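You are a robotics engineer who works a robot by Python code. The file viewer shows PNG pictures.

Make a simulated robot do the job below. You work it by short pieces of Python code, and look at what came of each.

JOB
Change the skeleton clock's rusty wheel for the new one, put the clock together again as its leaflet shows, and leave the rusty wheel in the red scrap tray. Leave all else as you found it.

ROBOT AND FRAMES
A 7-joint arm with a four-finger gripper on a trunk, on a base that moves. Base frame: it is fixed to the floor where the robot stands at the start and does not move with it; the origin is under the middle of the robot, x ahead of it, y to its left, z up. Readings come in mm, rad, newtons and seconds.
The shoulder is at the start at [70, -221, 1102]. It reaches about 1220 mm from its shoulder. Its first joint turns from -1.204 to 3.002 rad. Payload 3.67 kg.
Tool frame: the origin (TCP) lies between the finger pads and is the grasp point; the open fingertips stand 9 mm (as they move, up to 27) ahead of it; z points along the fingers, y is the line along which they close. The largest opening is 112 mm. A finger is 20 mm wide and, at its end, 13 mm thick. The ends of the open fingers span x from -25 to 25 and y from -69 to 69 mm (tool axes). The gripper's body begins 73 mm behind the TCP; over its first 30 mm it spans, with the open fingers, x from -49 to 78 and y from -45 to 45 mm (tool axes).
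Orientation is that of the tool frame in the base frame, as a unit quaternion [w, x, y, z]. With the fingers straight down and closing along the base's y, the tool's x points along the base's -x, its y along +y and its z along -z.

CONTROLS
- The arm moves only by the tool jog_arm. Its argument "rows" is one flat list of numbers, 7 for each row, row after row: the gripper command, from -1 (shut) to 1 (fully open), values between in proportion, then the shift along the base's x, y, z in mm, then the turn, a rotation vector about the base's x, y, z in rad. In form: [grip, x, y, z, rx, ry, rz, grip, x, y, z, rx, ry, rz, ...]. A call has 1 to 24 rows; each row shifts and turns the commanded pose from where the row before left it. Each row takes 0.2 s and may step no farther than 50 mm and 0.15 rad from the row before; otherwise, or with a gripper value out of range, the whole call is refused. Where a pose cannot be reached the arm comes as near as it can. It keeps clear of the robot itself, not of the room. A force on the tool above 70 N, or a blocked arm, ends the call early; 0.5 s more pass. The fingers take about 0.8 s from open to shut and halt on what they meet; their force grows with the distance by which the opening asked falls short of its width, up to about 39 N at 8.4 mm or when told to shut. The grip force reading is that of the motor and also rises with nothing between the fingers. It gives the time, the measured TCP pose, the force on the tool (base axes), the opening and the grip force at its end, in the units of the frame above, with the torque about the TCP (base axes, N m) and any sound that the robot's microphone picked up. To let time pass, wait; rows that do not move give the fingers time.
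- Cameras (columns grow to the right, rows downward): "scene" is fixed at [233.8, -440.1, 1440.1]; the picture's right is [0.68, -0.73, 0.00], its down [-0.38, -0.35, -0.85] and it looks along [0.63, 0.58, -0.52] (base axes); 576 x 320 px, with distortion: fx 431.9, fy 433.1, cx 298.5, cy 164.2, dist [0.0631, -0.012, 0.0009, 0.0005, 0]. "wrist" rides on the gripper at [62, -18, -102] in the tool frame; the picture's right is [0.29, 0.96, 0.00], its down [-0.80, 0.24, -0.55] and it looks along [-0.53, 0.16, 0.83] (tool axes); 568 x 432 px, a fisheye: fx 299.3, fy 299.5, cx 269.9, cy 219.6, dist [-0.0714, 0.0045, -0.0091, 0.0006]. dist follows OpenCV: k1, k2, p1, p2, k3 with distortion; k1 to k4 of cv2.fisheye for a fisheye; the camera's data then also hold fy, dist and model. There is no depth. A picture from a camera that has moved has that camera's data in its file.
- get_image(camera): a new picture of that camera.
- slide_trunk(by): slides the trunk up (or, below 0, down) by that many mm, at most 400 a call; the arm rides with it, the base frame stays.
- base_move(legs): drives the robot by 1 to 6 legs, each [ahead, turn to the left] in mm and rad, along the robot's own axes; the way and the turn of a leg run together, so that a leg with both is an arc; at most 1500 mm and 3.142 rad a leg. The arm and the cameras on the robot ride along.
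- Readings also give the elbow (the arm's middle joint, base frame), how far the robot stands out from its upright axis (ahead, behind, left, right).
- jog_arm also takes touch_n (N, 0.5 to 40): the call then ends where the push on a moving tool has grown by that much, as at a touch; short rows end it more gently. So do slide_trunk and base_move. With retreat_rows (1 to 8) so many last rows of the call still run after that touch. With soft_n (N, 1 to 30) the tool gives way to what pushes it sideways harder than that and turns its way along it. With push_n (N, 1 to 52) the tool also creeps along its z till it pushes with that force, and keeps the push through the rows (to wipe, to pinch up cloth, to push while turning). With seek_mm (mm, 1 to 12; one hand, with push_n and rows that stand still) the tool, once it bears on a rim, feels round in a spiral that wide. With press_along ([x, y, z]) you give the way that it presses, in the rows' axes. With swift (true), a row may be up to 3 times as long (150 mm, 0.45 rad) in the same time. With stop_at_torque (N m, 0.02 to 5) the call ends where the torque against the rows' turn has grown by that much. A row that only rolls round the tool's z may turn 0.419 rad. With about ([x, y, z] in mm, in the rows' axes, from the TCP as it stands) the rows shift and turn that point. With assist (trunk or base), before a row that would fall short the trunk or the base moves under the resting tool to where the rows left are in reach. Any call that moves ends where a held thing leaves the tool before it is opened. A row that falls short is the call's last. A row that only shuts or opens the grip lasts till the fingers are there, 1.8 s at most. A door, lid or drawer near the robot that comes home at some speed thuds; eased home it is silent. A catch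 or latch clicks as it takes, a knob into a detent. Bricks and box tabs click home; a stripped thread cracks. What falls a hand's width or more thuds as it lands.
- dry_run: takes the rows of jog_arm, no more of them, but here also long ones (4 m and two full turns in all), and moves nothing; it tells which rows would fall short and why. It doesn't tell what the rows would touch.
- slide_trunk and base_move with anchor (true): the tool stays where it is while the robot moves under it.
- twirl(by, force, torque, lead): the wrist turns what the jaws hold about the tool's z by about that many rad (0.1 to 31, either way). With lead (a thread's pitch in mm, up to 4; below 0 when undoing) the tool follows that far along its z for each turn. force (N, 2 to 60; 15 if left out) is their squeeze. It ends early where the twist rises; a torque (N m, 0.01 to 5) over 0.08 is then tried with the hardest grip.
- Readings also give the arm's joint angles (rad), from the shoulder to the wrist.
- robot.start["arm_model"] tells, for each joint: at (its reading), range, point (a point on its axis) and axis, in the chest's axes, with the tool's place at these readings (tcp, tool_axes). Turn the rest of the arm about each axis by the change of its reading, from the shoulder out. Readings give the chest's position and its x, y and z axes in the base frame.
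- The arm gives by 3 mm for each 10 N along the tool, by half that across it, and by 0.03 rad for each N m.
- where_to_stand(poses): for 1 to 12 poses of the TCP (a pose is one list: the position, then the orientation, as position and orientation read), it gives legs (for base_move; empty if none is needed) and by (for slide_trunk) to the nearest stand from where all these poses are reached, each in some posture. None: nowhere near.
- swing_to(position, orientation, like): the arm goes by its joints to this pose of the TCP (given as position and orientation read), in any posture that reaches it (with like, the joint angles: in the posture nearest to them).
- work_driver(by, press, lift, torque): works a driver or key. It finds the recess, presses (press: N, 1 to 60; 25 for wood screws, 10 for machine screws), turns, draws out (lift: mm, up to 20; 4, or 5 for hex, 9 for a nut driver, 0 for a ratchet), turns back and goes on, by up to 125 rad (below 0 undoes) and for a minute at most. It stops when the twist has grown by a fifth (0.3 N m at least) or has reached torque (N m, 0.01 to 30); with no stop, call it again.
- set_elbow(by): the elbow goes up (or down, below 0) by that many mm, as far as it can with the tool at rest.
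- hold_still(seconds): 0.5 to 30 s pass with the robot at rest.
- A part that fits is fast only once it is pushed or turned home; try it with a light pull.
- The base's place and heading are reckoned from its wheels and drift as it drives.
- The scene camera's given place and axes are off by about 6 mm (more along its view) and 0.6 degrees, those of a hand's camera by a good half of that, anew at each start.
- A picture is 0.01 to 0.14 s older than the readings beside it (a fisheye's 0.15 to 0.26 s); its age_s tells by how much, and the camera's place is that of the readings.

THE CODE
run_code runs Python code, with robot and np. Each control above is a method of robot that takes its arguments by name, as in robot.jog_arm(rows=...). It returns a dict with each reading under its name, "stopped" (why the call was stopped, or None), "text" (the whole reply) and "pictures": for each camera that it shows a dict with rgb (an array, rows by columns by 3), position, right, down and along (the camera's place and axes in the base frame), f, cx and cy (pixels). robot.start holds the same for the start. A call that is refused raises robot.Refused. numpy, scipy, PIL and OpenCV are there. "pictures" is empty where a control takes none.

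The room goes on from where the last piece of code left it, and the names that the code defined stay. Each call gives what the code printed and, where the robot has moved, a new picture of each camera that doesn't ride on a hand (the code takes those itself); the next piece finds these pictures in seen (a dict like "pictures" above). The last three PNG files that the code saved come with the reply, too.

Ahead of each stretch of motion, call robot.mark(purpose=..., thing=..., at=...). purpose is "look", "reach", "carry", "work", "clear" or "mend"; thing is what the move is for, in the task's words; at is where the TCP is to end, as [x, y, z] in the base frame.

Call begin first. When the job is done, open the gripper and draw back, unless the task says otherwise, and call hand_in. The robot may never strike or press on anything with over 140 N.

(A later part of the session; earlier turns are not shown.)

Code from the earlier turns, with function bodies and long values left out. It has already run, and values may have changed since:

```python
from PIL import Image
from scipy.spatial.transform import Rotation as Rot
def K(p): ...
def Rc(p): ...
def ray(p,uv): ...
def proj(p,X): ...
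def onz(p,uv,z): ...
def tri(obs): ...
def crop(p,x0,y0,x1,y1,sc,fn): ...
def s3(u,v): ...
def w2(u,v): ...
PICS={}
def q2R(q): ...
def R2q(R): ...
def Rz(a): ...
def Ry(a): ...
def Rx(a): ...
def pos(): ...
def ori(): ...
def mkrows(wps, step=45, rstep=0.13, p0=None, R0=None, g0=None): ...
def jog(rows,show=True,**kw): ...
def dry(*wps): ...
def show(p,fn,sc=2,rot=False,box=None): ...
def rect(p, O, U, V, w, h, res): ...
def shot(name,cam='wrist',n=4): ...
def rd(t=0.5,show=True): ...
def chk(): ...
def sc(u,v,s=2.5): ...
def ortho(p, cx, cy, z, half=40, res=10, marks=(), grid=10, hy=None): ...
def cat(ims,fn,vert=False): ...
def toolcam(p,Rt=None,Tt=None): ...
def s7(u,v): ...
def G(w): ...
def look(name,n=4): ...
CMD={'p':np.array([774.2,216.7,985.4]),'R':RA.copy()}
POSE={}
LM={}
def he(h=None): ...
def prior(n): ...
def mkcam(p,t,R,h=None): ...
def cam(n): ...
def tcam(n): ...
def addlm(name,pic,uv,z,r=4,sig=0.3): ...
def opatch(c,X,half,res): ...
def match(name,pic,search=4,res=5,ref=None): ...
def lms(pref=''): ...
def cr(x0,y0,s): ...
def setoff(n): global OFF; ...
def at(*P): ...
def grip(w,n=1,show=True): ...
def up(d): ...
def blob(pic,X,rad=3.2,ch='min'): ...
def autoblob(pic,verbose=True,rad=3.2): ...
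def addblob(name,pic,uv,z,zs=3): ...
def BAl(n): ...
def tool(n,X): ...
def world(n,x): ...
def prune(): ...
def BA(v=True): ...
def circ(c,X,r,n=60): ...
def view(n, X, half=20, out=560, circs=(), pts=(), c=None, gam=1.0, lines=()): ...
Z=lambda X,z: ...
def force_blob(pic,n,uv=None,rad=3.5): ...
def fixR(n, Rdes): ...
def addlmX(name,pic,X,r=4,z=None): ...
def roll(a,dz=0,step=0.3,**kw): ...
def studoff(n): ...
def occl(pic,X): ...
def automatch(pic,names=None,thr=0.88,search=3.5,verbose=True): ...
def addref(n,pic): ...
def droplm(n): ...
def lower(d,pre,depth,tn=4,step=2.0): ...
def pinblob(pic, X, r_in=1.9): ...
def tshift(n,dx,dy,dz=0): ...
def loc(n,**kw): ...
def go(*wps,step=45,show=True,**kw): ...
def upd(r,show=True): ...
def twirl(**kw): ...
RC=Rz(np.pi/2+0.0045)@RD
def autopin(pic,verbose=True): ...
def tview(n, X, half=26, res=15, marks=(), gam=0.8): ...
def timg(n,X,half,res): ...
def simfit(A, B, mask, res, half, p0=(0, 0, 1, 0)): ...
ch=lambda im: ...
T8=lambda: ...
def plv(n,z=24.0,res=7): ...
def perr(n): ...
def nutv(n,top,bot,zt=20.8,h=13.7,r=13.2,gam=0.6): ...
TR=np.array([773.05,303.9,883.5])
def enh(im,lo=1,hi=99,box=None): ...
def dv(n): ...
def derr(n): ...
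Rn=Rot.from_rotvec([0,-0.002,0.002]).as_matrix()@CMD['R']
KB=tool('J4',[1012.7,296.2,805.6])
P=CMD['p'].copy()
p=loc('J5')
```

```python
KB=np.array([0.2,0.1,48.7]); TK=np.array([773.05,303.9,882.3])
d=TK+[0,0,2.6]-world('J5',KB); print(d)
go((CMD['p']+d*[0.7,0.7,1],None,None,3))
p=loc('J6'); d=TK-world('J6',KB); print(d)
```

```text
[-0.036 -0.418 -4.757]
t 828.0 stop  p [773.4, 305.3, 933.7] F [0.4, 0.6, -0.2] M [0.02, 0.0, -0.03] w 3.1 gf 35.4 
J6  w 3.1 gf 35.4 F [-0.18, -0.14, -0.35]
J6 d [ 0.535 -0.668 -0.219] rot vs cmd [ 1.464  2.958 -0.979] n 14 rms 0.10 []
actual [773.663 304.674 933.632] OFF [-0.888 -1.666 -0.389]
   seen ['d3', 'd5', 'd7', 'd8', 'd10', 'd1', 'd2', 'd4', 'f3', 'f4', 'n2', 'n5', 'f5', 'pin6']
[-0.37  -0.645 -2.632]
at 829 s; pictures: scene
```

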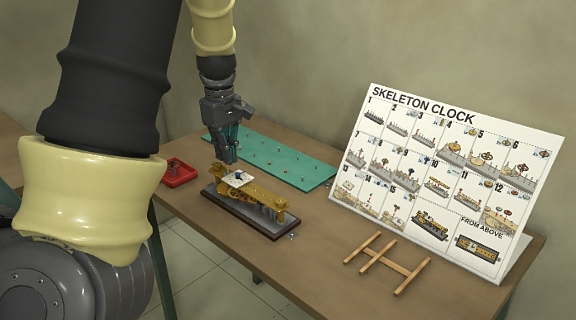

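```python
P=CMD['p']+[-0.28,-0.45,0]
r=go((P+[0,0,-1.0],),(P+[0,0,-7],None,None,1.2),(P+[0,0,-18.5],None,None,1.7),touch_n=4.5)
p=loc('J7'); print(TK-world('J7',KB), r.get('heard'))
```

```text
t 831.7 stop stopped in row 13: the force on the tool changed by as much as was ask p [772.3, 304.1, 917.9] F [-1.3, -0.5, -2.5] M [-0.01, -0.02, 0.0] w 3.1 gf 35.1 snap
J7  w 3.1 gf 35.6 F [-2.05, 0.15, -2.42]
J7 d [ 0.283 -0.351 -0.464] rot vs cmd [ 0.859 -2.451  1.048] n 12 rms 0.09 []
actual [773.089 303.293 918.084] OFF [-0.789  0.807 -0.184]
   seen ['d3', 'd5', 'd7', 'd1', 'd2', 'd4', 'f3', 'f4', 'n2', 'n5', 'f5', 'pin6']
[ 0.217  0.766 12.916] snap
at 832 s; pictures: scene
```

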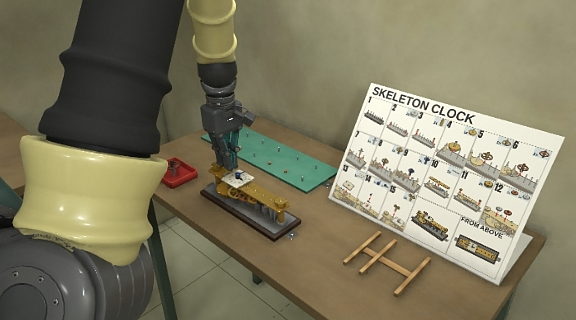

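```python
robot.mark(purpose='work',thing='key',at=[773.05,303.6,917.8])
P=CMD['p']+[-0.2,0,0]
r=go((P+[0,0,-2.4],None,None,1.2),touch_n=9); r=rd(0.5); print(r.get('mean force'))
P=CMD['p'].copy()
r=go((P+[0,0,2.4],None,None,1.2)); r=rd(0.5); print(r.get('mean force'),CMD['p'])
```

```text
t 833.0 stop  p [772.3, 304.1, 917.9] F [-1.7, 0.4, 2.8] M [-0.01, 0.03, -0.02] w 3.1 gf 35.6 
t 833.5 stop  p [772.3, 304.1, 917.9] F [-1.9, -0.5, 2.5] M [-0.01, 0.04, -0.02] w 3.1 gf 35.0 
[-2.03, 0.14, 2.93]
t 834.0 stop  p [772.3, 304.1, 917.9] F [-1.8, 0.9, -1.9] M [0.03, 0.02, -0.03] w 3.1 gf 35.6 
t 834.5 stop  p [772.3, 304.0, 917.9] F [-2.2, 0.9, -2.9] M [0.01, 0.03, -0.01] w 3.1 gf 35.0 
[-2.08, 0.07, -2.53] [772.1 304.1 917.9]
at 835 s; pictures: scene
```

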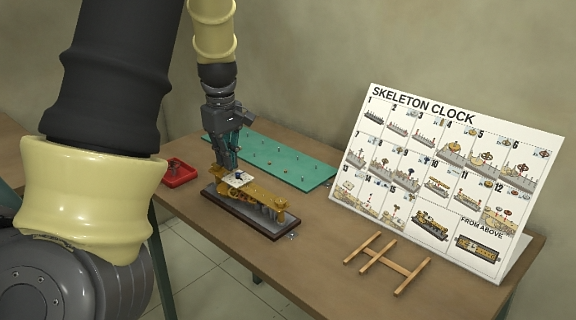

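```python
robot.mark(purpose='clear',thing='key',at=[745,290,1030])
go((CMD['p'],None,G(24)),(CMD['p'],None,G(24)))
p=loc('J8')
P=CMD['p'].copy()
go((P+[0,0,10],None,None,10),(P+[0,0,36],None,None,26),(np.array([745,290,1030.]),None,1.0,35))
p=look('J9'); show(p,'a.png',sc=2)
cat([view(n,[773.05,303.9,885],half=28,out=560,gam=0.8) for n in ['K2','J8']],'b.png')
s=shot('S9','scene',n=6)
cat([Image.fromarray(PICS[n]['rgb']).resize((1152,640),Image.BICUBIC) for n in ['S0','S9']],'c.png',vert=True)
```

```text
t 835.3 stop  p [772.9, 303.6, 918.8] F [0.1, 0.9, 0.2] M [0.03, 0.02, 0.0] w 23.8 gf 0.1 
J8  w 23.8 gf 0.1 F [-0.18, -0.01, -0.11]
J8 d [-0.135 -0.599 -0.284] rot vs cmd [ 1.247 -1.047  0.86 ] n 14 rms 0.11 []
actual [773.501 303.131 919.097] OFF [-1.401  0.969 -1.197]
   seen ['d3', 'd5', 'd7', 'd8', 'd1', 'd2', 'd4', 'f3', 'f4', 'n2', 'n5', 'f5', 'nutL', 'pin6']
t 837.3 stop  p [745.4, 287.8, 1030.6] F [0.9, 0.0, 0.7] M [0.02, 0.02, -0.03] w 112.1 gf 0.1 
J9 read [ 745.6  287.8 1030.1] cam [ 746.516  288.949 1029.473] cmd [ 745.  290. 1030.] w 112.1 gf 0.2 F [0.5, -0.32, -0.02] dR [ 0.001  0.001 -0.   ] [-0.001  0.002 -0.002]
at 838 s; pictures: scene, a.png, b.png, c.png
```

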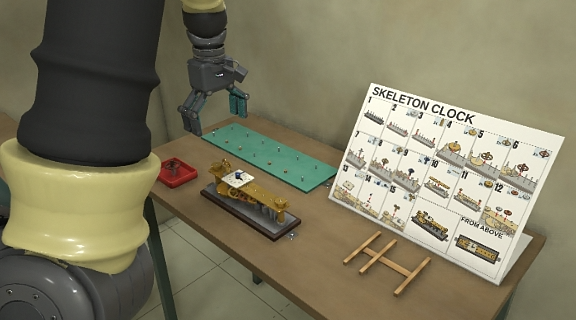

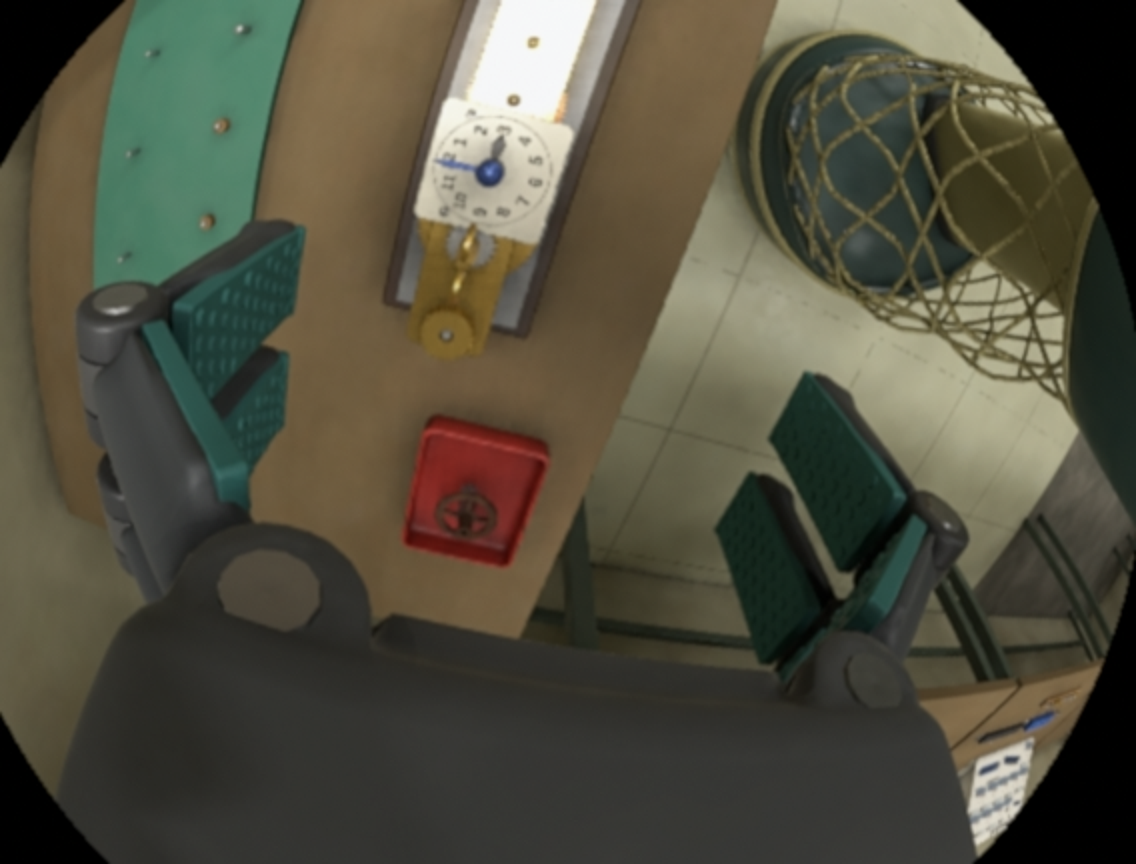

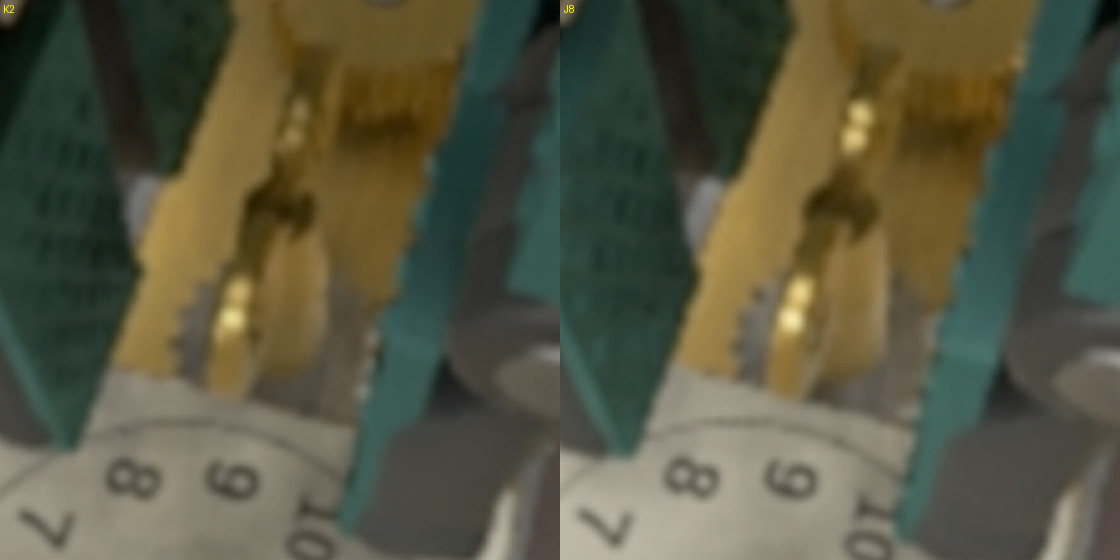

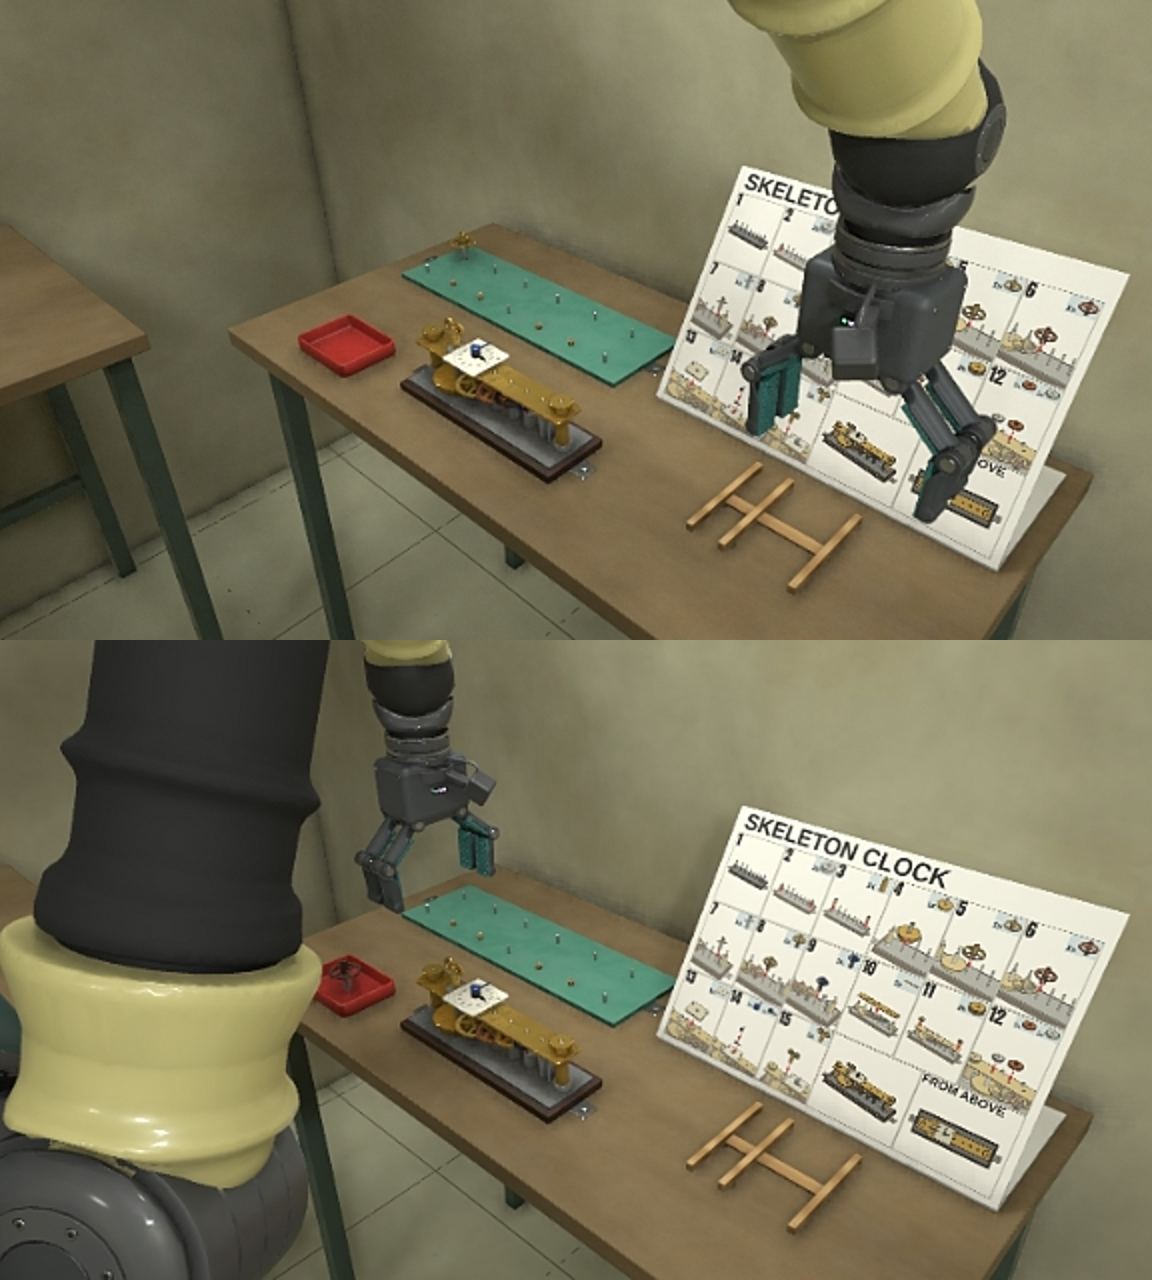

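Request:
hand_in()

```text
Handed in.
```

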